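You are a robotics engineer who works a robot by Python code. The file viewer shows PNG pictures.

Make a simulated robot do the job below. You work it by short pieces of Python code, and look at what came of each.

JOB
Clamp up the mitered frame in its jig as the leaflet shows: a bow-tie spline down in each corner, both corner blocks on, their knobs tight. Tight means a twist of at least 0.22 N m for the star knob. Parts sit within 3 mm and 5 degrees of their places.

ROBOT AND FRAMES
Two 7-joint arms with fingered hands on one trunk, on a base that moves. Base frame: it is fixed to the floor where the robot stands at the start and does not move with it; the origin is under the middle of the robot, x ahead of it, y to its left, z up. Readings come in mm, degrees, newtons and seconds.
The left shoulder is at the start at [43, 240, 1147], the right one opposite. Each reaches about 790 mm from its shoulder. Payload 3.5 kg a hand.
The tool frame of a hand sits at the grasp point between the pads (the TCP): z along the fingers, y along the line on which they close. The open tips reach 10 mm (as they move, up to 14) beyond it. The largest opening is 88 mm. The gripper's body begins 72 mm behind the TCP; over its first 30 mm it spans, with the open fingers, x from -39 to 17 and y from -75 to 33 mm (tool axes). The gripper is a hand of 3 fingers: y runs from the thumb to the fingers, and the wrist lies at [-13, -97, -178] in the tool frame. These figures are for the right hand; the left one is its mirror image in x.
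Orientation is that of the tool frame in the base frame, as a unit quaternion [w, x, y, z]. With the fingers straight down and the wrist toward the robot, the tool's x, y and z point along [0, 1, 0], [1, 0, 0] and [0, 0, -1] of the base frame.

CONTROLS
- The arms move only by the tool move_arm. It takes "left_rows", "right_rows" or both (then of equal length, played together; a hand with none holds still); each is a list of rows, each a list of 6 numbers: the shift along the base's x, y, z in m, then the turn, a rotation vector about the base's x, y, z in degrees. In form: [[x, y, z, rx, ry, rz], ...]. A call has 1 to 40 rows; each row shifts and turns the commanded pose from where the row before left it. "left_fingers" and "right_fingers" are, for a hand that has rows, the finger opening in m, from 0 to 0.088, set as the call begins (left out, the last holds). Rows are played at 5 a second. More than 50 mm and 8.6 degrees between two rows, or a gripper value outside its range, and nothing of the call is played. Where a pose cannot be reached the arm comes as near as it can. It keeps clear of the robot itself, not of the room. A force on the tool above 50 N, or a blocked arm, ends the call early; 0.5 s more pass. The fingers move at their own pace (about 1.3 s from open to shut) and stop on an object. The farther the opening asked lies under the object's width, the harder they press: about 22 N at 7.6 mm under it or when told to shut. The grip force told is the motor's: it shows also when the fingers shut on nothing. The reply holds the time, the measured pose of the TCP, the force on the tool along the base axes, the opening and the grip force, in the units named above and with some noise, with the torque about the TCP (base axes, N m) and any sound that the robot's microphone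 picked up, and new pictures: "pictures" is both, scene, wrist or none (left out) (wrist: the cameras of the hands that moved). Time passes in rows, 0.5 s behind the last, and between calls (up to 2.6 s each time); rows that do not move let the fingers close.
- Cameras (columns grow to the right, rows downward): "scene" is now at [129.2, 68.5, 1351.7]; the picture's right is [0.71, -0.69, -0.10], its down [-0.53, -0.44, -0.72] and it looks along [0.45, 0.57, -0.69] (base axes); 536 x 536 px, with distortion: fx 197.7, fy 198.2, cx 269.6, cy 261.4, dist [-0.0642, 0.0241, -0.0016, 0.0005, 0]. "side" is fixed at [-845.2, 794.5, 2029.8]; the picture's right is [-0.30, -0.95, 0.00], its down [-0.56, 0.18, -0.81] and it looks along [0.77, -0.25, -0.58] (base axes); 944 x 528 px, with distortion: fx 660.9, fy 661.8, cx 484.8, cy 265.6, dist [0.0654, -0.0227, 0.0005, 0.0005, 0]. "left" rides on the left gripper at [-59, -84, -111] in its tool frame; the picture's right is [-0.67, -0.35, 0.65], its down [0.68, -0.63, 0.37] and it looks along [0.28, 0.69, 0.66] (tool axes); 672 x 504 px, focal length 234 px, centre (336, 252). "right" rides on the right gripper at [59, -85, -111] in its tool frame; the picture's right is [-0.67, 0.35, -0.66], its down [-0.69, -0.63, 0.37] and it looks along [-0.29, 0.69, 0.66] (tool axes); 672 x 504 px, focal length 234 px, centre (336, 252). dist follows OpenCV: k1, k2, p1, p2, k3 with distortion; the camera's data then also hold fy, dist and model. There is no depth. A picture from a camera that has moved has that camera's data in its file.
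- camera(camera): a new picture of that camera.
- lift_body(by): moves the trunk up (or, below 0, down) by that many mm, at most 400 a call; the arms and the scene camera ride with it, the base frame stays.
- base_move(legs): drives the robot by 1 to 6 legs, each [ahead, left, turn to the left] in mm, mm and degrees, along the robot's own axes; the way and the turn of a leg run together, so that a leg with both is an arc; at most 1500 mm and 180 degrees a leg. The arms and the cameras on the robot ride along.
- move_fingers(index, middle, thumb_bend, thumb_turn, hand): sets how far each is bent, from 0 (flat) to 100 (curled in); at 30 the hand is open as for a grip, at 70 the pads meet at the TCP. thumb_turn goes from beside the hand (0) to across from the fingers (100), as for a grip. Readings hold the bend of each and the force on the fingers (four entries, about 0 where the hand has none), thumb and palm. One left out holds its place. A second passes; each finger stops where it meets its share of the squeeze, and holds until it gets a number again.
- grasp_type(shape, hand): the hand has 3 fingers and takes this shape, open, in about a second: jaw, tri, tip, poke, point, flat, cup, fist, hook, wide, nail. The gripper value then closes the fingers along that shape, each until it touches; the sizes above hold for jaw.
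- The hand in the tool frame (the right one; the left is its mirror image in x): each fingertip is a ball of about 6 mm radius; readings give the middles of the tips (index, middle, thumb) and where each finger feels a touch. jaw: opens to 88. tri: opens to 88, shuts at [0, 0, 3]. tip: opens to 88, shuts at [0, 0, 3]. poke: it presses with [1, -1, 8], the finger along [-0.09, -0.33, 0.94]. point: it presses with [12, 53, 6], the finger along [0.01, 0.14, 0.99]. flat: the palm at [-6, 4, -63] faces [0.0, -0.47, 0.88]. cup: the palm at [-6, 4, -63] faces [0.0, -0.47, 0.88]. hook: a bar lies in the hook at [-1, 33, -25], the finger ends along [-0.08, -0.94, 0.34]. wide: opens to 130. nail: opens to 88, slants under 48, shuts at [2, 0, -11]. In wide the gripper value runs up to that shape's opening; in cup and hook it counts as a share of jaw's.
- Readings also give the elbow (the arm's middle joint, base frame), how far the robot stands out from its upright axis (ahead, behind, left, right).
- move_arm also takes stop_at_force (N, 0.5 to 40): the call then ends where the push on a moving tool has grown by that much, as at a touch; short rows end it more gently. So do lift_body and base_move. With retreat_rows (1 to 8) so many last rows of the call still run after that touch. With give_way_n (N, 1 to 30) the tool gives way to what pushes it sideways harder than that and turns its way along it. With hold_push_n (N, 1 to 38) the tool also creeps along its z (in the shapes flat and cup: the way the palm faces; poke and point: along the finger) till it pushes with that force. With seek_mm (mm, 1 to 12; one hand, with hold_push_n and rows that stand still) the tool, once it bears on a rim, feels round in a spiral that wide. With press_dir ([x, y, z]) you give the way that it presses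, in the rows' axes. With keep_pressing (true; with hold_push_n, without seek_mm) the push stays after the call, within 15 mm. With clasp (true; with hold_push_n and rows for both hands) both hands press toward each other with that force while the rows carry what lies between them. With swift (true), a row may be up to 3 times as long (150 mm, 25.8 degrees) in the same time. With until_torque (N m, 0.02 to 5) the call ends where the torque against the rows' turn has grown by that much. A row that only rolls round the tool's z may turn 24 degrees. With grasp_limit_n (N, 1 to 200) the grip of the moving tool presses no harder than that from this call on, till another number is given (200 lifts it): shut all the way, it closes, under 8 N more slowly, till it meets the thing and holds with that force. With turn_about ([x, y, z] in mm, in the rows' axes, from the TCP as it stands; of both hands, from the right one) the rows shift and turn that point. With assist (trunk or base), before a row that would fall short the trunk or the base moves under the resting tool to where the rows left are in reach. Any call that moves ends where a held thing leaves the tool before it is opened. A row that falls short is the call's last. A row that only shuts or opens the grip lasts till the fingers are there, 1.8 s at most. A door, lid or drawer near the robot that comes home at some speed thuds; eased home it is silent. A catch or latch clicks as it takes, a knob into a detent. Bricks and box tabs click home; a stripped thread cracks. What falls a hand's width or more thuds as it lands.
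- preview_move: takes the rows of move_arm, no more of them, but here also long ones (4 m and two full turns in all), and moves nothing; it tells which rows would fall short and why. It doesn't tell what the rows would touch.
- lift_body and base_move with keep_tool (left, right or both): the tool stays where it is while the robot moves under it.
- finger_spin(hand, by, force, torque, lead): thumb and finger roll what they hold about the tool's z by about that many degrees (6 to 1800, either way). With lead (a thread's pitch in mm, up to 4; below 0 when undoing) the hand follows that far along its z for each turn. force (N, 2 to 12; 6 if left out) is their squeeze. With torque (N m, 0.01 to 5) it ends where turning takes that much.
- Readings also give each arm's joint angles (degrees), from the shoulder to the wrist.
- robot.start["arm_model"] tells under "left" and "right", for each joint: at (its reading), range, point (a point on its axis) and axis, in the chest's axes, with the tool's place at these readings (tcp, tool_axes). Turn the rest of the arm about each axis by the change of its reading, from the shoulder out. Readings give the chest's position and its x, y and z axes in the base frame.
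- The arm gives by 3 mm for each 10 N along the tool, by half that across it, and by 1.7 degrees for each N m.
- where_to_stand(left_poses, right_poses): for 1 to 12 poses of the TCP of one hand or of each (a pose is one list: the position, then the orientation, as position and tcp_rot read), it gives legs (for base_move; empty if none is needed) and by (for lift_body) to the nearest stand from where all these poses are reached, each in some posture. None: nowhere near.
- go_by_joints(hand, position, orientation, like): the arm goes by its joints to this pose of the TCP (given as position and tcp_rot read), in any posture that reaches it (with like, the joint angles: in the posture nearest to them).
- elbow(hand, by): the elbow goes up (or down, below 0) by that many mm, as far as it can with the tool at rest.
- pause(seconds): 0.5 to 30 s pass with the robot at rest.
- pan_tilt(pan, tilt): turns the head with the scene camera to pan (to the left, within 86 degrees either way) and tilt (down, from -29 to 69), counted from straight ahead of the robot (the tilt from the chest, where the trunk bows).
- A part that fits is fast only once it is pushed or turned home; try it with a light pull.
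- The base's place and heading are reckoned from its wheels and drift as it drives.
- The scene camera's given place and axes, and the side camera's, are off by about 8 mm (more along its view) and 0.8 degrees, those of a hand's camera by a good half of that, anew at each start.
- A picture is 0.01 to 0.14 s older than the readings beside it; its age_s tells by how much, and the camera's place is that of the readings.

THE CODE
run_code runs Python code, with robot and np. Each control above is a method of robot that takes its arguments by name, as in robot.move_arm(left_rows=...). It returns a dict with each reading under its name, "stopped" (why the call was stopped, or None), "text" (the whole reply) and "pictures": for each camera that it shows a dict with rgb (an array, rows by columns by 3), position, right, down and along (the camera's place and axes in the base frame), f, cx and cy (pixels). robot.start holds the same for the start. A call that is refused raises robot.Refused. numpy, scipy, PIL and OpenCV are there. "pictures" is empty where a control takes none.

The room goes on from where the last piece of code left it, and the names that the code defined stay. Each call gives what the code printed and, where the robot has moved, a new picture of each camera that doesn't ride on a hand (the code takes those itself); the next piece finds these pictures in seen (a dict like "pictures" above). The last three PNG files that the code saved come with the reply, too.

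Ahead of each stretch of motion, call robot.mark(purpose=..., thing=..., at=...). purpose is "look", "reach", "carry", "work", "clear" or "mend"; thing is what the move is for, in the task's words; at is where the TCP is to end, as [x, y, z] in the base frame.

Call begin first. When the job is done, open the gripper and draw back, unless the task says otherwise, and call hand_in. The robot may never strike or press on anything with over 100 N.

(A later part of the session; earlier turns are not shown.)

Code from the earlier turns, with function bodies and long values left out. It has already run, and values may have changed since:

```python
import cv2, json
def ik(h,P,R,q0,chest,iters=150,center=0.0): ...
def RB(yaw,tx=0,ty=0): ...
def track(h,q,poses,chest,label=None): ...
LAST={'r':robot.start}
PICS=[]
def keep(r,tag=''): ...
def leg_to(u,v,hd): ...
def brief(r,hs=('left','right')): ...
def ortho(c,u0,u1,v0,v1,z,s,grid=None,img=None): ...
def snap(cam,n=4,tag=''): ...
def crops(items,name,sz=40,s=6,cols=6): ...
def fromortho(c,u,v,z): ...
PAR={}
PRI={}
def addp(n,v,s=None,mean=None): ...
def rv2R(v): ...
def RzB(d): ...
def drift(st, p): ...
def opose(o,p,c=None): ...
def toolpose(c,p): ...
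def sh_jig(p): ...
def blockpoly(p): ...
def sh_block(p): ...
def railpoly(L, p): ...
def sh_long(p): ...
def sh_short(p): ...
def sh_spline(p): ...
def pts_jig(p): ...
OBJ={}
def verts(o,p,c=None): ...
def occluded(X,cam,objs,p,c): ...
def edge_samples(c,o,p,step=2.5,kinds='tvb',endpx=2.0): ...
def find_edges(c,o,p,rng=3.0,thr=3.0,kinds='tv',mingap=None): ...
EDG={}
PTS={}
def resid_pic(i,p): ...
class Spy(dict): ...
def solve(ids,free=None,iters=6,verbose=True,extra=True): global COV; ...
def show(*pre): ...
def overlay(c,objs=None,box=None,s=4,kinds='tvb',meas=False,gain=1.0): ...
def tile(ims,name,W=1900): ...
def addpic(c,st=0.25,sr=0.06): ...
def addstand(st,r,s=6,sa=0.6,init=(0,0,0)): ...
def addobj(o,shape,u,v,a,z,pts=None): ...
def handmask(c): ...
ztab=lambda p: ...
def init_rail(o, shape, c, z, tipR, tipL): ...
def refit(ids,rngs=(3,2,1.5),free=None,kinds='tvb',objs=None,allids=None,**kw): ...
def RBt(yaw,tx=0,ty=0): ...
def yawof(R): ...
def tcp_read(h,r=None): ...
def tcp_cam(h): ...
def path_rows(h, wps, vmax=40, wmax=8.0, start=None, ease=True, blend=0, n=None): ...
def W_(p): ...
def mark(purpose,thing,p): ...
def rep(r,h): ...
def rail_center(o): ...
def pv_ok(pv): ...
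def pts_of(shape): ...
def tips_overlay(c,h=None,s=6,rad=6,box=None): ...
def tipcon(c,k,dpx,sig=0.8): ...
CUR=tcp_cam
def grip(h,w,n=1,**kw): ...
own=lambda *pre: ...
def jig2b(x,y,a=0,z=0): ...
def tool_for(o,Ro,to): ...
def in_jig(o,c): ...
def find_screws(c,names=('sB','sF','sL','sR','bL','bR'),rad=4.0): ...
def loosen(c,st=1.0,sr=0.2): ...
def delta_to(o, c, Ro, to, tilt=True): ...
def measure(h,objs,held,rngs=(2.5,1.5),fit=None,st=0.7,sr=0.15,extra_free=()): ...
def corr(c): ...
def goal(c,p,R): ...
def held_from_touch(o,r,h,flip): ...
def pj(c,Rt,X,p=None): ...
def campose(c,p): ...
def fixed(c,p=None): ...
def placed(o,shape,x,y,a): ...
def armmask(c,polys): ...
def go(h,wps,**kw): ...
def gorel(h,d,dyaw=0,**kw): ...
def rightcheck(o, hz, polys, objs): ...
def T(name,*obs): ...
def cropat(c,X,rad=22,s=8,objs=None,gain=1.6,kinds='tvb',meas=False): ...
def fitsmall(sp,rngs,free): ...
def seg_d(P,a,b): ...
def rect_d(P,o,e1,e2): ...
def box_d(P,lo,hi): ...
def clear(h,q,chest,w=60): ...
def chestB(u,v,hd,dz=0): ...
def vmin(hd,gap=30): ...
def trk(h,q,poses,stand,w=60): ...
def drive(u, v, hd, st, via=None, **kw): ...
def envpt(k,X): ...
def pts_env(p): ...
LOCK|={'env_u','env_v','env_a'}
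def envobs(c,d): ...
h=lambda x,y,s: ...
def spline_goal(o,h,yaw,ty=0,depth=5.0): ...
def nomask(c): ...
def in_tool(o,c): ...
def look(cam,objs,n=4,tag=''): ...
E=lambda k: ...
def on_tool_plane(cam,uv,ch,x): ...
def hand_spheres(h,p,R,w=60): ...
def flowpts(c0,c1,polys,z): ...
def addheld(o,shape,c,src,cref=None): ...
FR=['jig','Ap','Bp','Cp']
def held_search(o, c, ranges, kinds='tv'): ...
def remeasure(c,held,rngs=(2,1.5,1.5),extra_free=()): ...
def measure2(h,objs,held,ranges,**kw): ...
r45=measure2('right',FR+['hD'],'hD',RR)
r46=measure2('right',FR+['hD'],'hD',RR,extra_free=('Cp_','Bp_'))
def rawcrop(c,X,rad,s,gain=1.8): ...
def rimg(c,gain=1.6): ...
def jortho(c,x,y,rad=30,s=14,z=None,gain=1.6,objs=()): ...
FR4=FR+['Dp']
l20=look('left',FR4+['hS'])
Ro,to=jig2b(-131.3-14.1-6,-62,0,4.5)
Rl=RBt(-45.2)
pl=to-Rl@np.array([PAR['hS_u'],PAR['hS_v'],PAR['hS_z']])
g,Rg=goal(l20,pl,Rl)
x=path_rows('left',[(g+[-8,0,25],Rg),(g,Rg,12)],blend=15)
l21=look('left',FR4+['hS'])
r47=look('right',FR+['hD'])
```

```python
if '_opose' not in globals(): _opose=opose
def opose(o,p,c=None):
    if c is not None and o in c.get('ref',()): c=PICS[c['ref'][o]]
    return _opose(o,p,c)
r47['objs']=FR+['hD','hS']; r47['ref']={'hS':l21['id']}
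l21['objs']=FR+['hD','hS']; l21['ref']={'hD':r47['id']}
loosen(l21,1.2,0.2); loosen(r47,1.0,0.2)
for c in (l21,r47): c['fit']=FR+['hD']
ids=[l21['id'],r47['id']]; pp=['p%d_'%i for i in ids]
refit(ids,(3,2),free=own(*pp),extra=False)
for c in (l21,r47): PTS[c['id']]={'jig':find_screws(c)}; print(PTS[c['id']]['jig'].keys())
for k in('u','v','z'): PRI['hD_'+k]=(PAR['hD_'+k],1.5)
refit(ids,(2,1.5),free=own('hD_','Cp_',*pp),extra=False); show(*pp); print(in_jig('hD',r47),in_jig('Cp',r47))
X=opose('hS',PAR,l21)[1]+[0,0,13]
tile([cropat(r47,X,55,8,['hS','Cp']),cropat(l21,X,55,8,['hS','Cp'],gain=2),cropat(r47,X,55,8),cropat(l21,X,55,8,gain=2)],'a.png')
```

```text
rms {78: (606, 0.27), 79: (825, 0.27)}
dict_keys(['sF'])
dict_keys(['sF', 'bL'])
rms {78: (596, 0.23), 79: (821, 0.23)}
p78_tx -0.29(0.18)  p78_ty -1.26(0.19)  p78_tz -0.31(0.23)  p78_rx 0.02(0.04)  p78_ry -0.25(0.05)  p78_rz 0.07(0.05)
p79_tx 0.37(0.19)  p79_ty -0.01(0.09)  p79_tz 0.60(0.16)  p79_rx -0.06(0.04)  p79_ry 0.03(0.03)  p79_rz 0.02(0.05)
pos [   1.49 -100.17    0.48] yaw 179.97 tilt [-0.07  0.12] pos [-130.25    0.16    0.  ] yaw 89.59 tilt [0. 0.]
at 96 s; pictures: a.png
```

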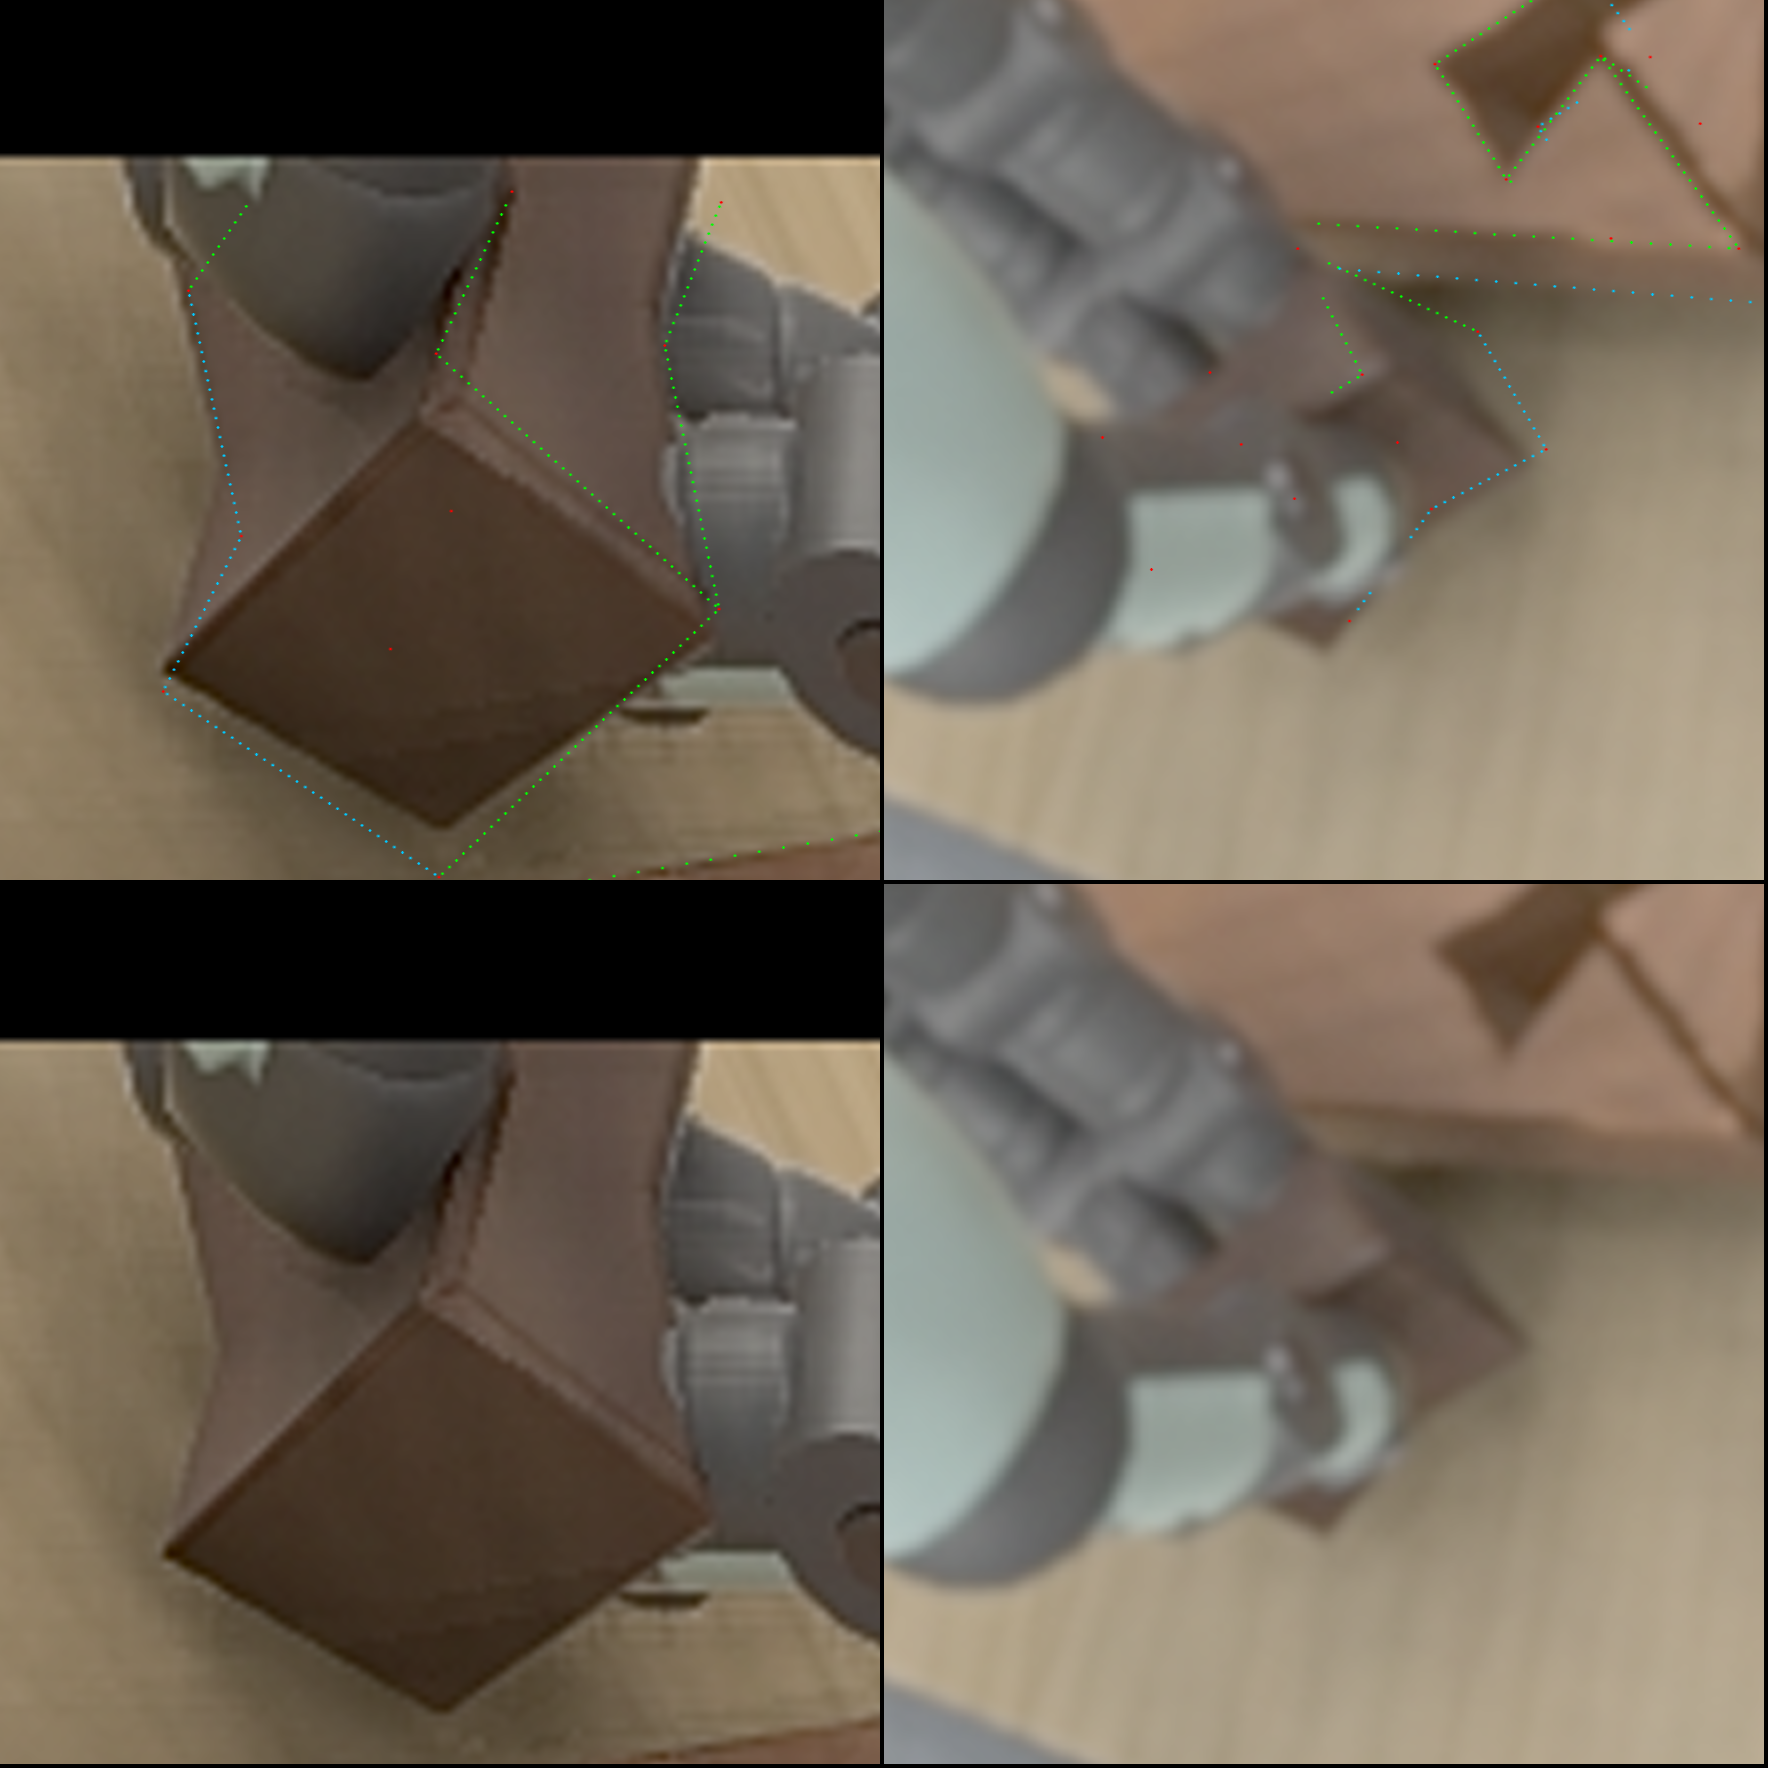

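```python
def cpts(c,X,rad,s,d,off=(0,0)):
    w=pj(c,campose(c,PAR),np.array(X,float)); return {k:np.array([int(w[0])-rad+(v[0]-off[0])/s,int(w[1])-rad+(v[1]-off[1])/s]) for k,v in d.items()}
def hfree(o,st=3,sr=8):
    for k in('u','v','z'): PRI[o+'_'+k]=(PAR[o+'_'+k],st)
    for k in('a','rx','ry'): PRI[o+'_'+k]=(PAR[o+'_'+k],sr)
print([k for k in LOCK] if not callable(LOCK) else LOCK)
PTS[r47['id']]['hS']=cpts(r47,X,55,8,{'v3':(428,398),'v4':(722,625),'w3':(160,670),'w4':(442,832),'w2':(220,470),'v5':(662,320)})
PTS[l21['id']]['hS']=cpts(l21,X,55,8,{'w3':(1532,462),'v3':(1390,370),'w0':(1327,653)},off=(884,0))
PTS[l21['id']]['hS']['w1']=PTS[l21['id']]['hS'].pop('w0')
hfree('hS'); solve(ids,free=own('hS_'),extra=False); show('hS_'); print(in_jig('hS',l21))
tile([cropat(r47,X,55,8,['hS','Cp']),cropat(l21,X,55,8,['hS','Cp'],gain=2),jortho(r47,-110,-80,objs=['Cp','hD']),jortho(l21,-110,-80,objs=['Cp','hD'])],'a.png')
tile([rawcrop(r47,jig2b(110,-80,0,17)[1],45,10),rawcrop(r46,jig2b(110,-80,0,17)[1],45,10)],'b.png')
```

```text
['env_u', 'env_a', 'env_v']
rms {78: (602, 0.23), 79: (833, 0.23)}
hS_u 4.39(0.52)  hS_v -1.88(0.27)  hS_z 22.95(0.55)  hS_a -6.08(0.69)  hS_rx 0.13(0.49)  hS_ry 7.93(0.62)
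pos [-153.35  -61.66    5.65] yaw 141.37 tilt [ 5.72 -5.48]
at 96 s; pictures: a.png, b.png
```

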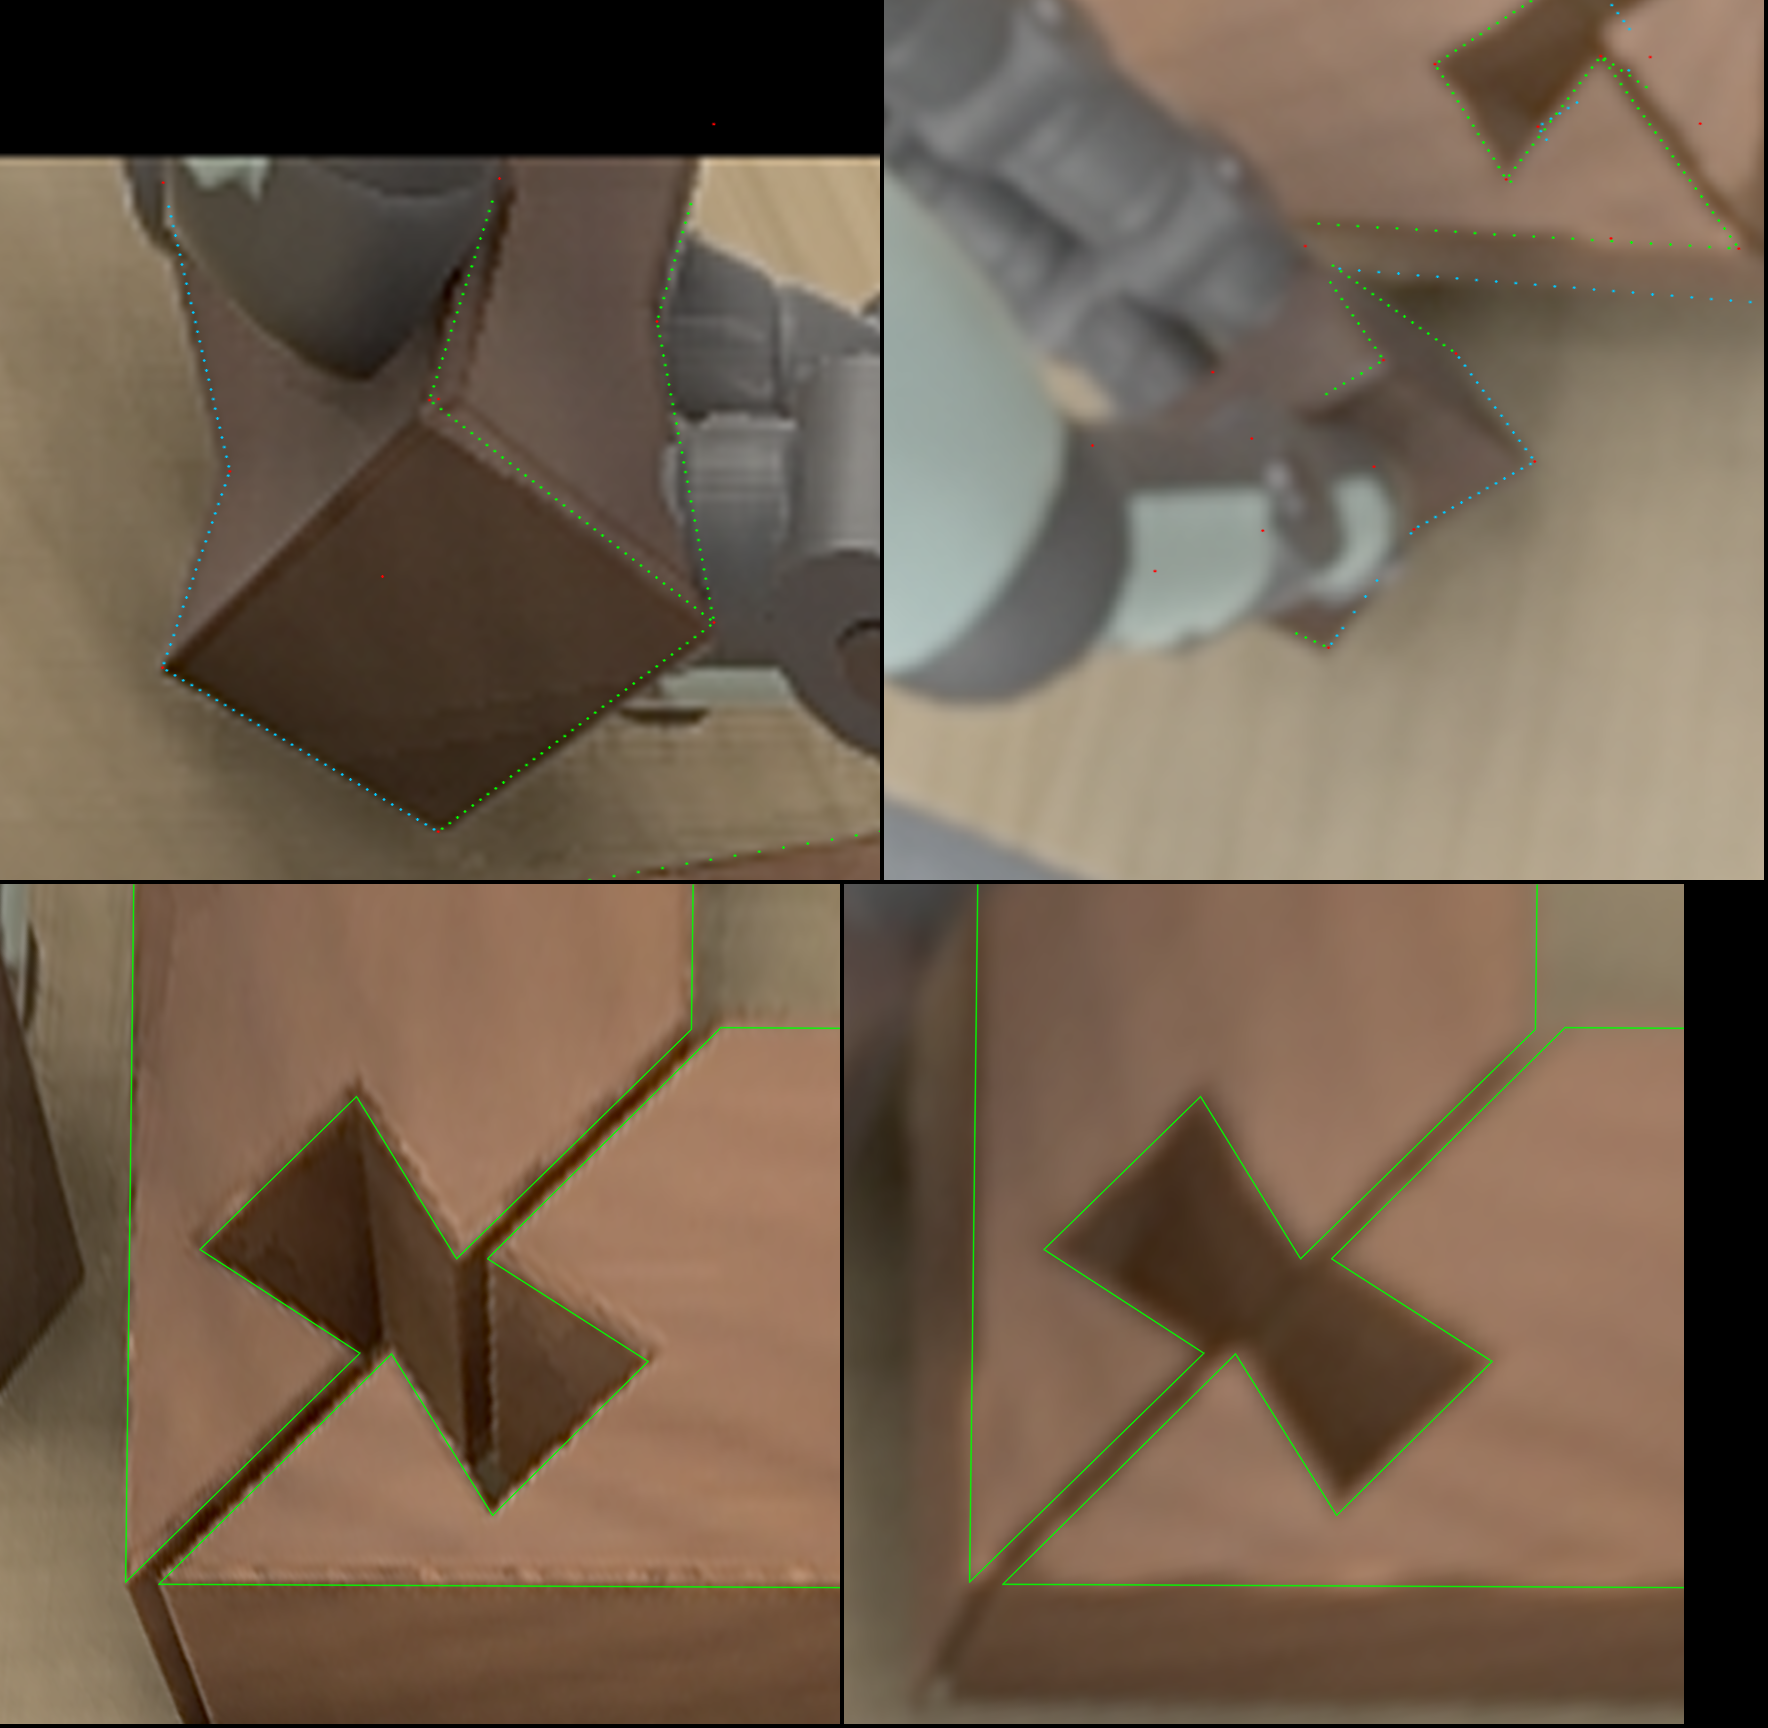

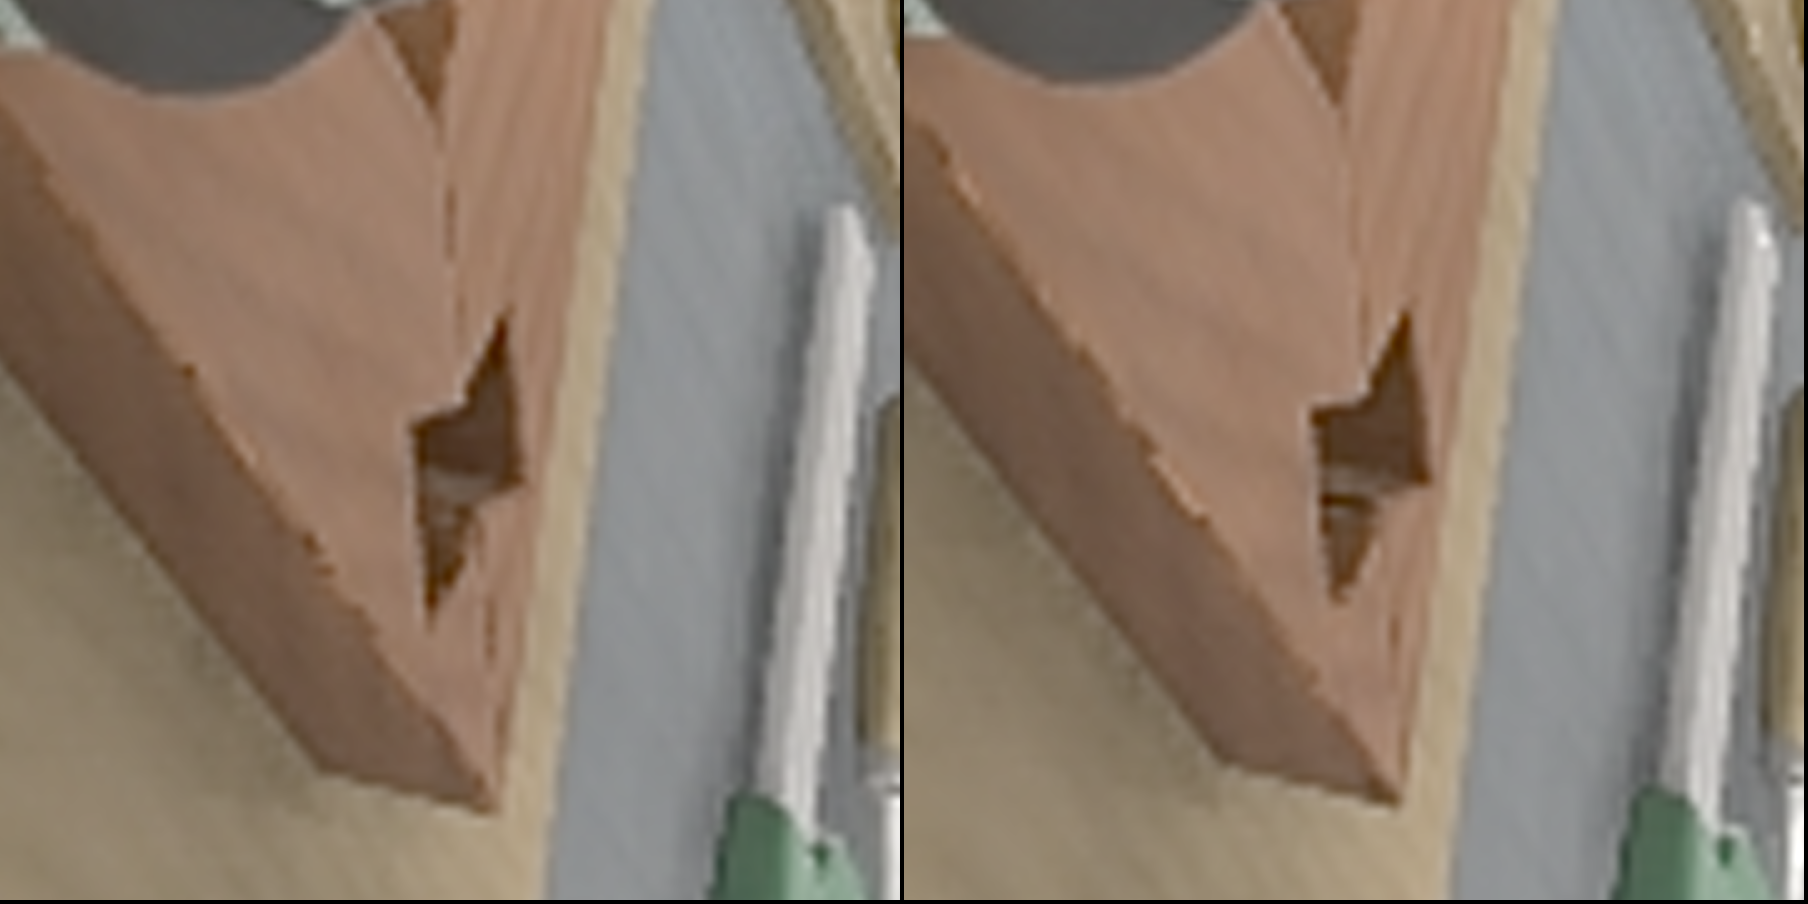

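```python
def jverts(o,c):
    R,t=opose(o,PAR,c); Rj,tj=opose('jig',PAR); P=OBJ[o]['pts'](PAR); return {k:Rj.T@(R@np.array(v)+t-tj) for k,v in P.items()}
J=jverts('hS',l21); a,b=J['w4'],J['v4']; q=a+(b-a)*(16.5-a[2])/(b[2]-a[2]); print(a.round(1),q.round(1))
xt=-130.0+(100-q[1])/200*1.4; d=xt-q[0]; print('push',d)
R0_,p0=CUR('left'); g=p0+[d+0.2,0,0]
mark('work','left short rail (close its miter)',g)
go('left',[(g,R0_)],n=4,hold=1)
def both(objs,heldL=None,heldR=None,st=1.2,free=()):
    H=[o for o in (heldL,heldR) if o]
    l=look('left',objs+H); r=look('right',objs+H)
    if heldL: r['ref']={heldL:l['id']}
    if heldR: l['ref']={heldR:r['id']}
    ids=[l['id'],r['id']]; pp=['p%d_'%i for i in ids]
    for c in (l,r): loosen(c,st,0.2); c['fit']=[o for o in objs+H if o[:2]!='hS']
    refit(ids,(4,3,2),free=own(*pp,*free),extra=False)
    for c in (l,r): PTS[c['id']]={'jig':find_screws(c)}
    refit(ids,(2,1.5),free=own(*pp,*free),extra=False); show(*pp)
    return l,r
for k in('u','v','a'): PRI['Cp_'+k]=(PAR['Cp_'+k],2)
l22,r48=both(FR,'hS','hD',free=('Cp_',))
print(in_jig('hD',r48),in_jig('Cp',r48))
X=opose('hS',PAR,l22)[1]+[0,0,13]
tile([cropat(r48,X,55,8,['hS','Cp']),cropat(l22,X,55,8,['hS','Cp'],gain=2),jortho(r48,-110,-80,objs=['Cp','hD']),jortho(l22,-110,-80,objs=['Cp','hD'])],'a.png')
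```

```text
[-139.  -64.    4.] [-137.7  -65.3   16.5]
push 8.8496536187333
t 97.4 left p [ 48.8  97.  905.1] yaw -44.98 zax [-0. -0.] | cam [ 47.6  95.5 905.1] -45.14 | F [-1.  -0.5 -0.6] T [-0.01  0.    0.  ] w 4.4 g 9.4 q [ 63  32 -52 108  72 -90  59] stopped None
  >> left_touch: [[-4.9, 5.2, 3.2], [9.7, 4.6, 2.0], [0.9, -6.1, 3.1]]
  >> right_touch: [[5.7, 19.0, 3.8], [-10.2, 17.9, 3.0], [-1.1, -21.8, 2.3]]
  >> left joints allow a turn about the tool's z of: [140.0, -30.0]
rms {80: (581, 0.24), 81: (776, 0.48)}
rms {80: (569, 0.24), 81: (760, 0.44)}
p80_tx 0.59(0.19)  p80_ty -0.47(0.13)  p80_tz -0.32(0.22)  p80_rx 0.14(0.05)  p80_ry -0.06(0.05)  p80_rz -0.06(0.03)
p81_tx 1.50(0.18)  p81_ty -0.47(0.08)  p81_tz -0.59(0.17)  p81_rx 0.18(0.04)  p81_ry -0.00(0.04)  p81_rz 0.28(0.04)
pos [  2.35 -99.9   -0.42] yaw -179.78 tilt [-0.12 -0.16] pos [-128.4    -0.61    0.  ] yaw 90.64 tilt [0. 0.]
at 97 s; pictures: scene, side, a.png
```

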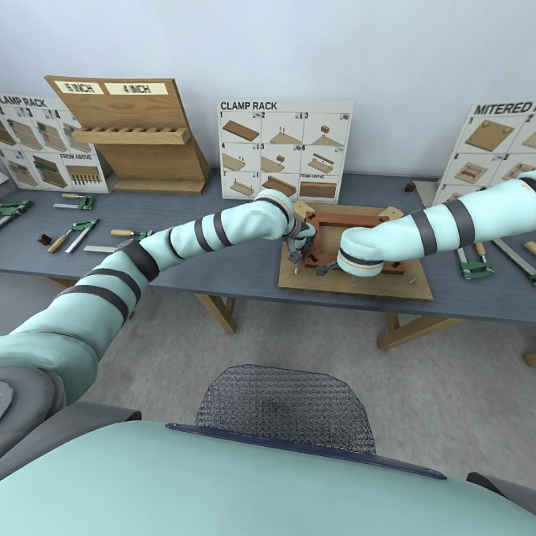

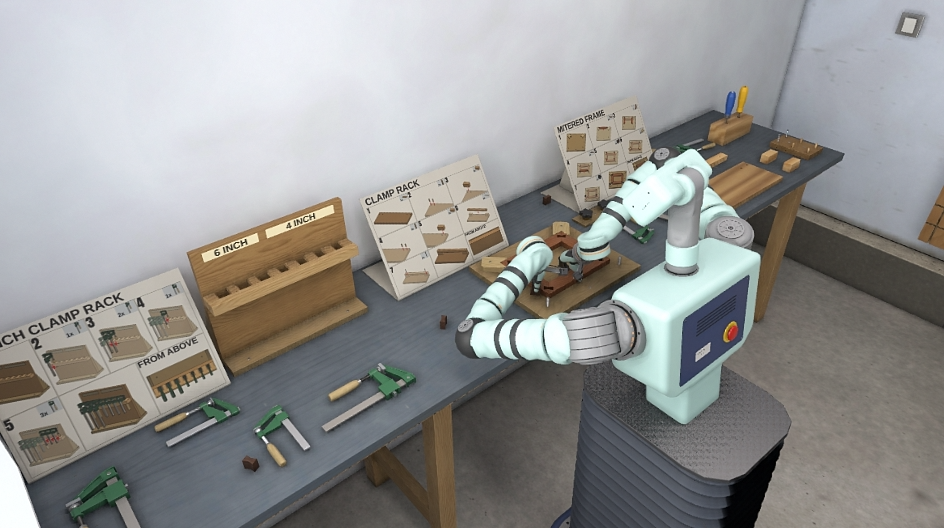

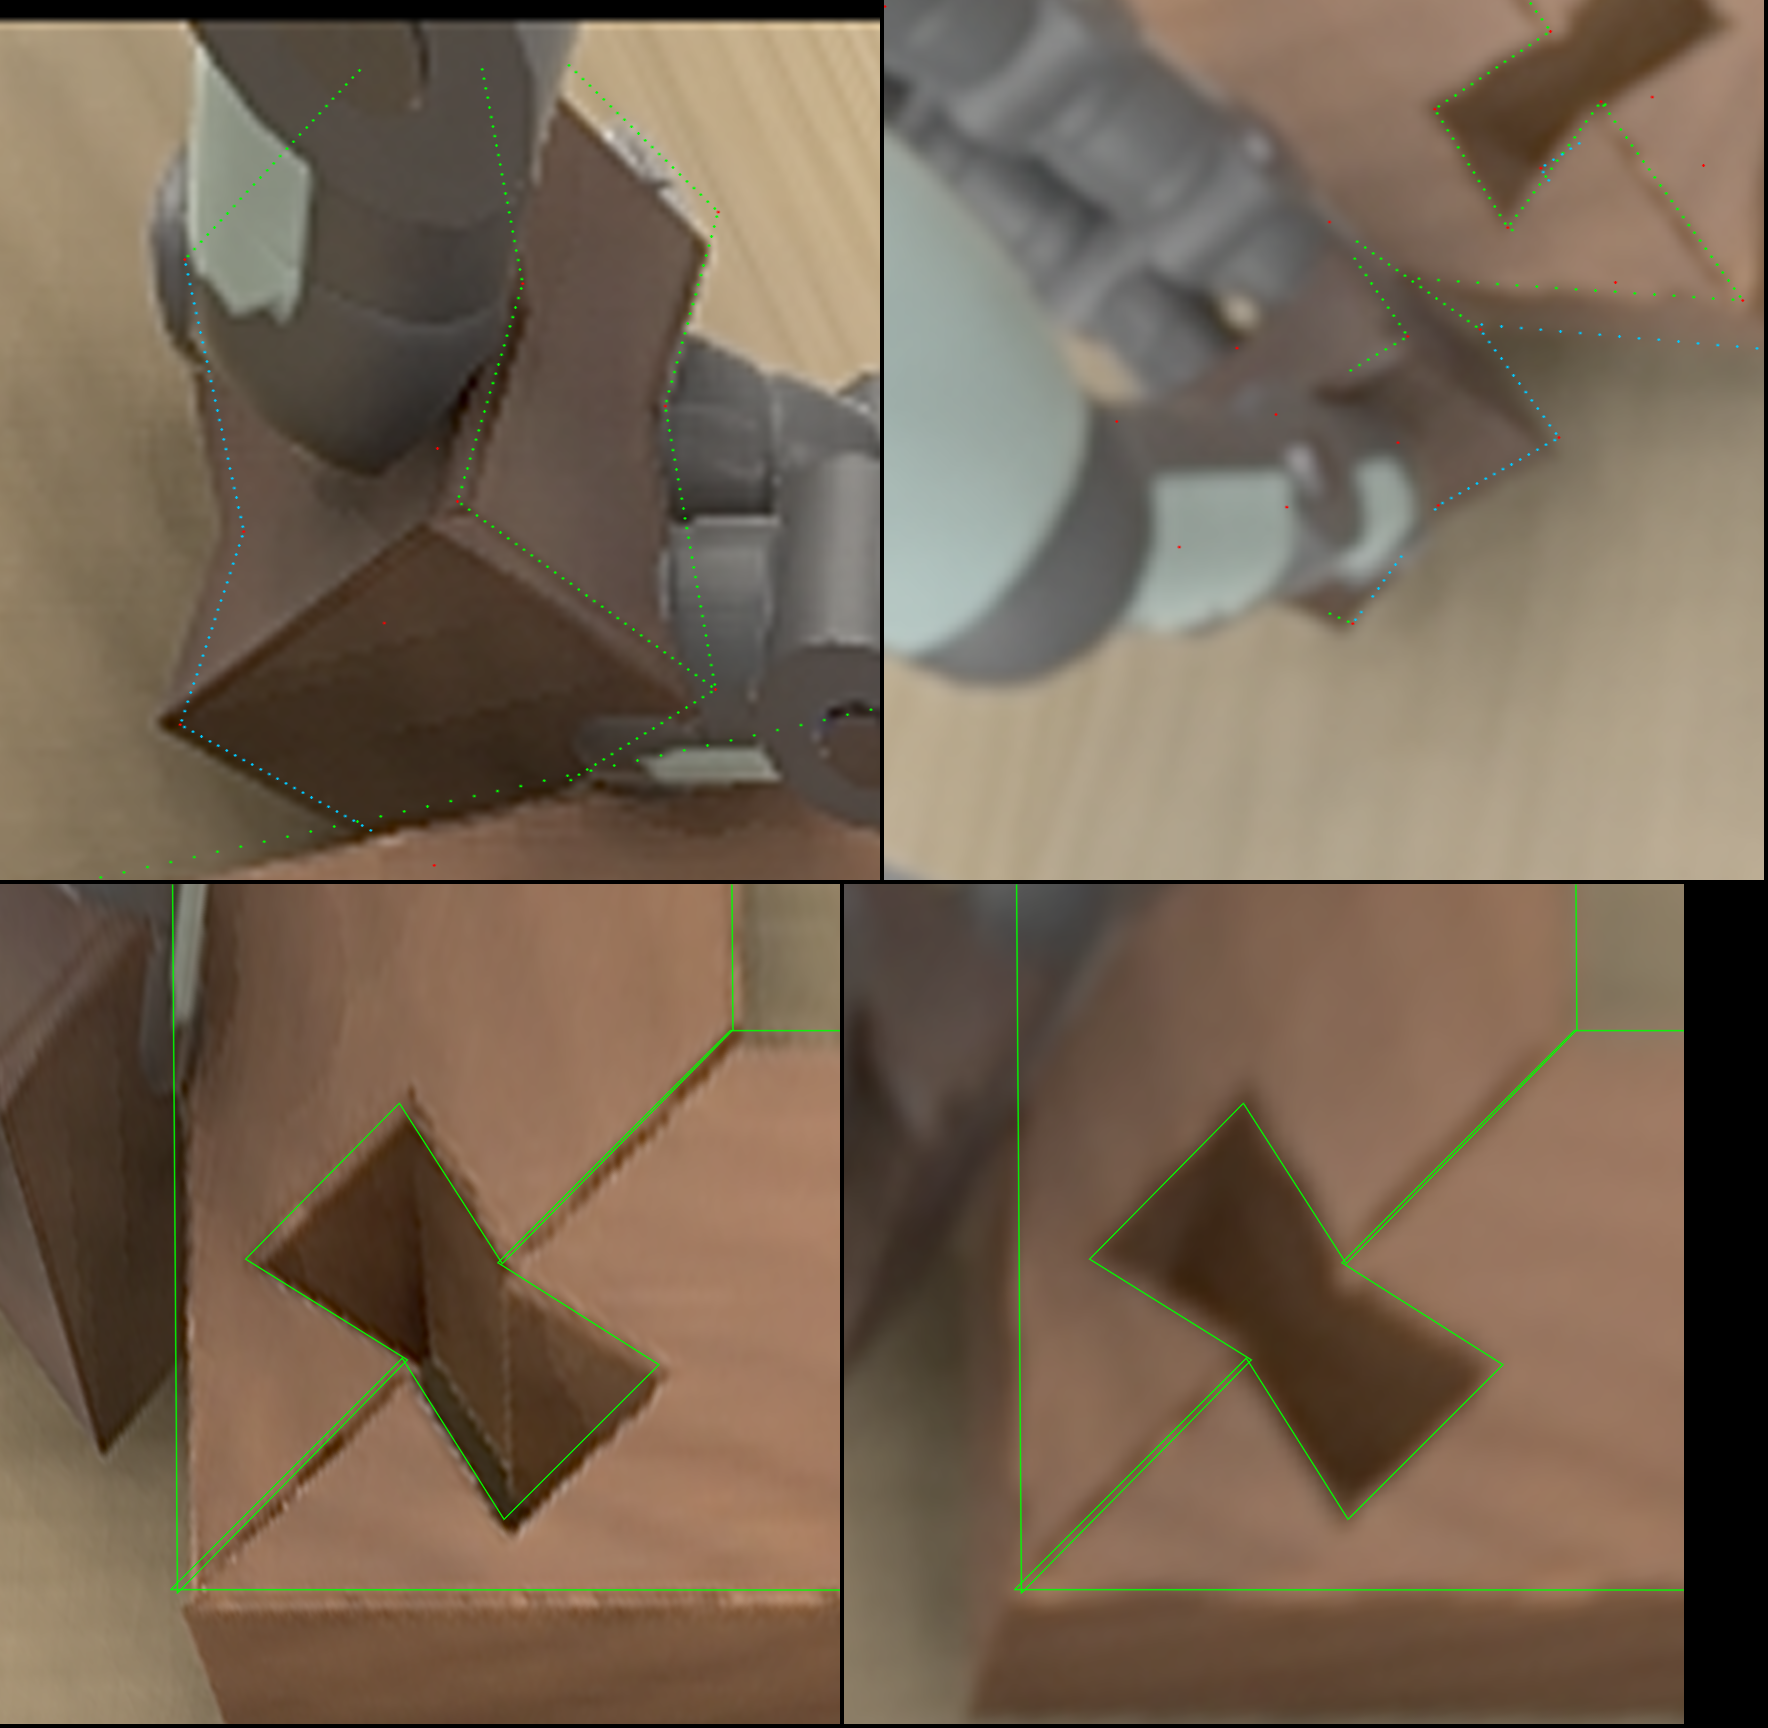

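```python
ids=[l22['id'],r48['id']]; pp=['p%d_'%i for i in ids]
for c in (l22,r48):
    for k in ('tx','ty','tz','rx','ry','rz'): PAR['p%d_%s'%(c['id'],k)]=0
    c['fit']=['jig','Ap']; EDG[c['id']]={}
refit(ids,(4,3,2),free=own(*pp),extra=False); show(*pp)
hfree('hD',1.5,2)
for o in ('Cp','Bp','Ap'):
    for k in('u','v','a'): PRI[o+'_'+k]=(PAR[o+'_'+k],2)
for c in (l22,r48): c['fit']=FR+['hD']
refit(ids,(5,4,3,2,1.5),free=own('hD_','Cp_'),extra=False)
refit(ids,(2,1.5),free=own('hD_','Cp_','Ap_',*pp),extra=False); show(*pp,'hD_','Ap_')
for o in ('hD','Cp','Ap','Bp'): print(o,in_jig(o,r48))
tile([jortho(r48,-110,-80,objs=['Cp','hD']),jortho(l22,-110,-80,objs=['Cp','hD']),jortho(r48,-110,80,objs=['Cp','Ap']),rawcrop(r48,jig2b(110,-80,0,17)[1],42,10)],'a.png')
tile([overlay(r48,FR+['hD'],s=2)],'b.png')
```

```text
rms {80: (226, 0.19), 81: (298, 0.22)}
p80_tx 0.57(0.31)  p80_ty -0.22(0.23)  p80_tz -0.01(0.47)  p80_rx 0.02(0.08)  p80_ry -0.11(0.08)  p80_rz 0.01(0.05)
p81_tx -0.03(0.37)  p81_ty 0.11(0.15)  p81_tz 0.65(0.34)  p81_rx -0.08(0.07)  p81_ry -0.01(0.04)  p81_rz -0.06(0.07)
rms {80: (558, 0.25), 81: (762, 0.26)}
rms {80: (563, 0.26), 81: (769, 0.28)}
p80_tx 0.47(0.19)  p80_ty -0.34(0.15)  p80_tz -0.41(0.22)  p80_rx 0.11(0.05)  p80_ry -0.12(0.05)  p80_rz 0.02(0.03)
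p81_tx 0.30(0.20)  p81_ty -0.06(0.08)  p81_tz 0.26(0.17)  p81_rx 0.01(0.04)  p81_ry 0.03(0.04)  p81_rz 0.01(0.04)
hD_u -5.57(0.08)  hD_v -21.92(0.13)  hD_z 14.66(0.12)  hD_a 0.17(0.07)  hD_rx 0.26(0.17)  hD_ry 17.62(0.06)
Ap_u 188.00(0.61)  Ap_v 259.58(0.27)  Ap_a 0.09(0.23)
hD pos [  2.08 -99.96   0.18] yaw -179.53 tilt [-0.15  0.18]
Cp pos [-128.63   -0.41    0.  ] yaw 90.76 tilt [0. 0.]
Ap pos [  0.09 100.45   0.  ] yaw 0.35 tilt [0. 0.]
Bp pos [130.13   1.92   0.  ] yaw -89.41 tilt [0. 0.]
at 97 s; pictures: a.png, b.png
```

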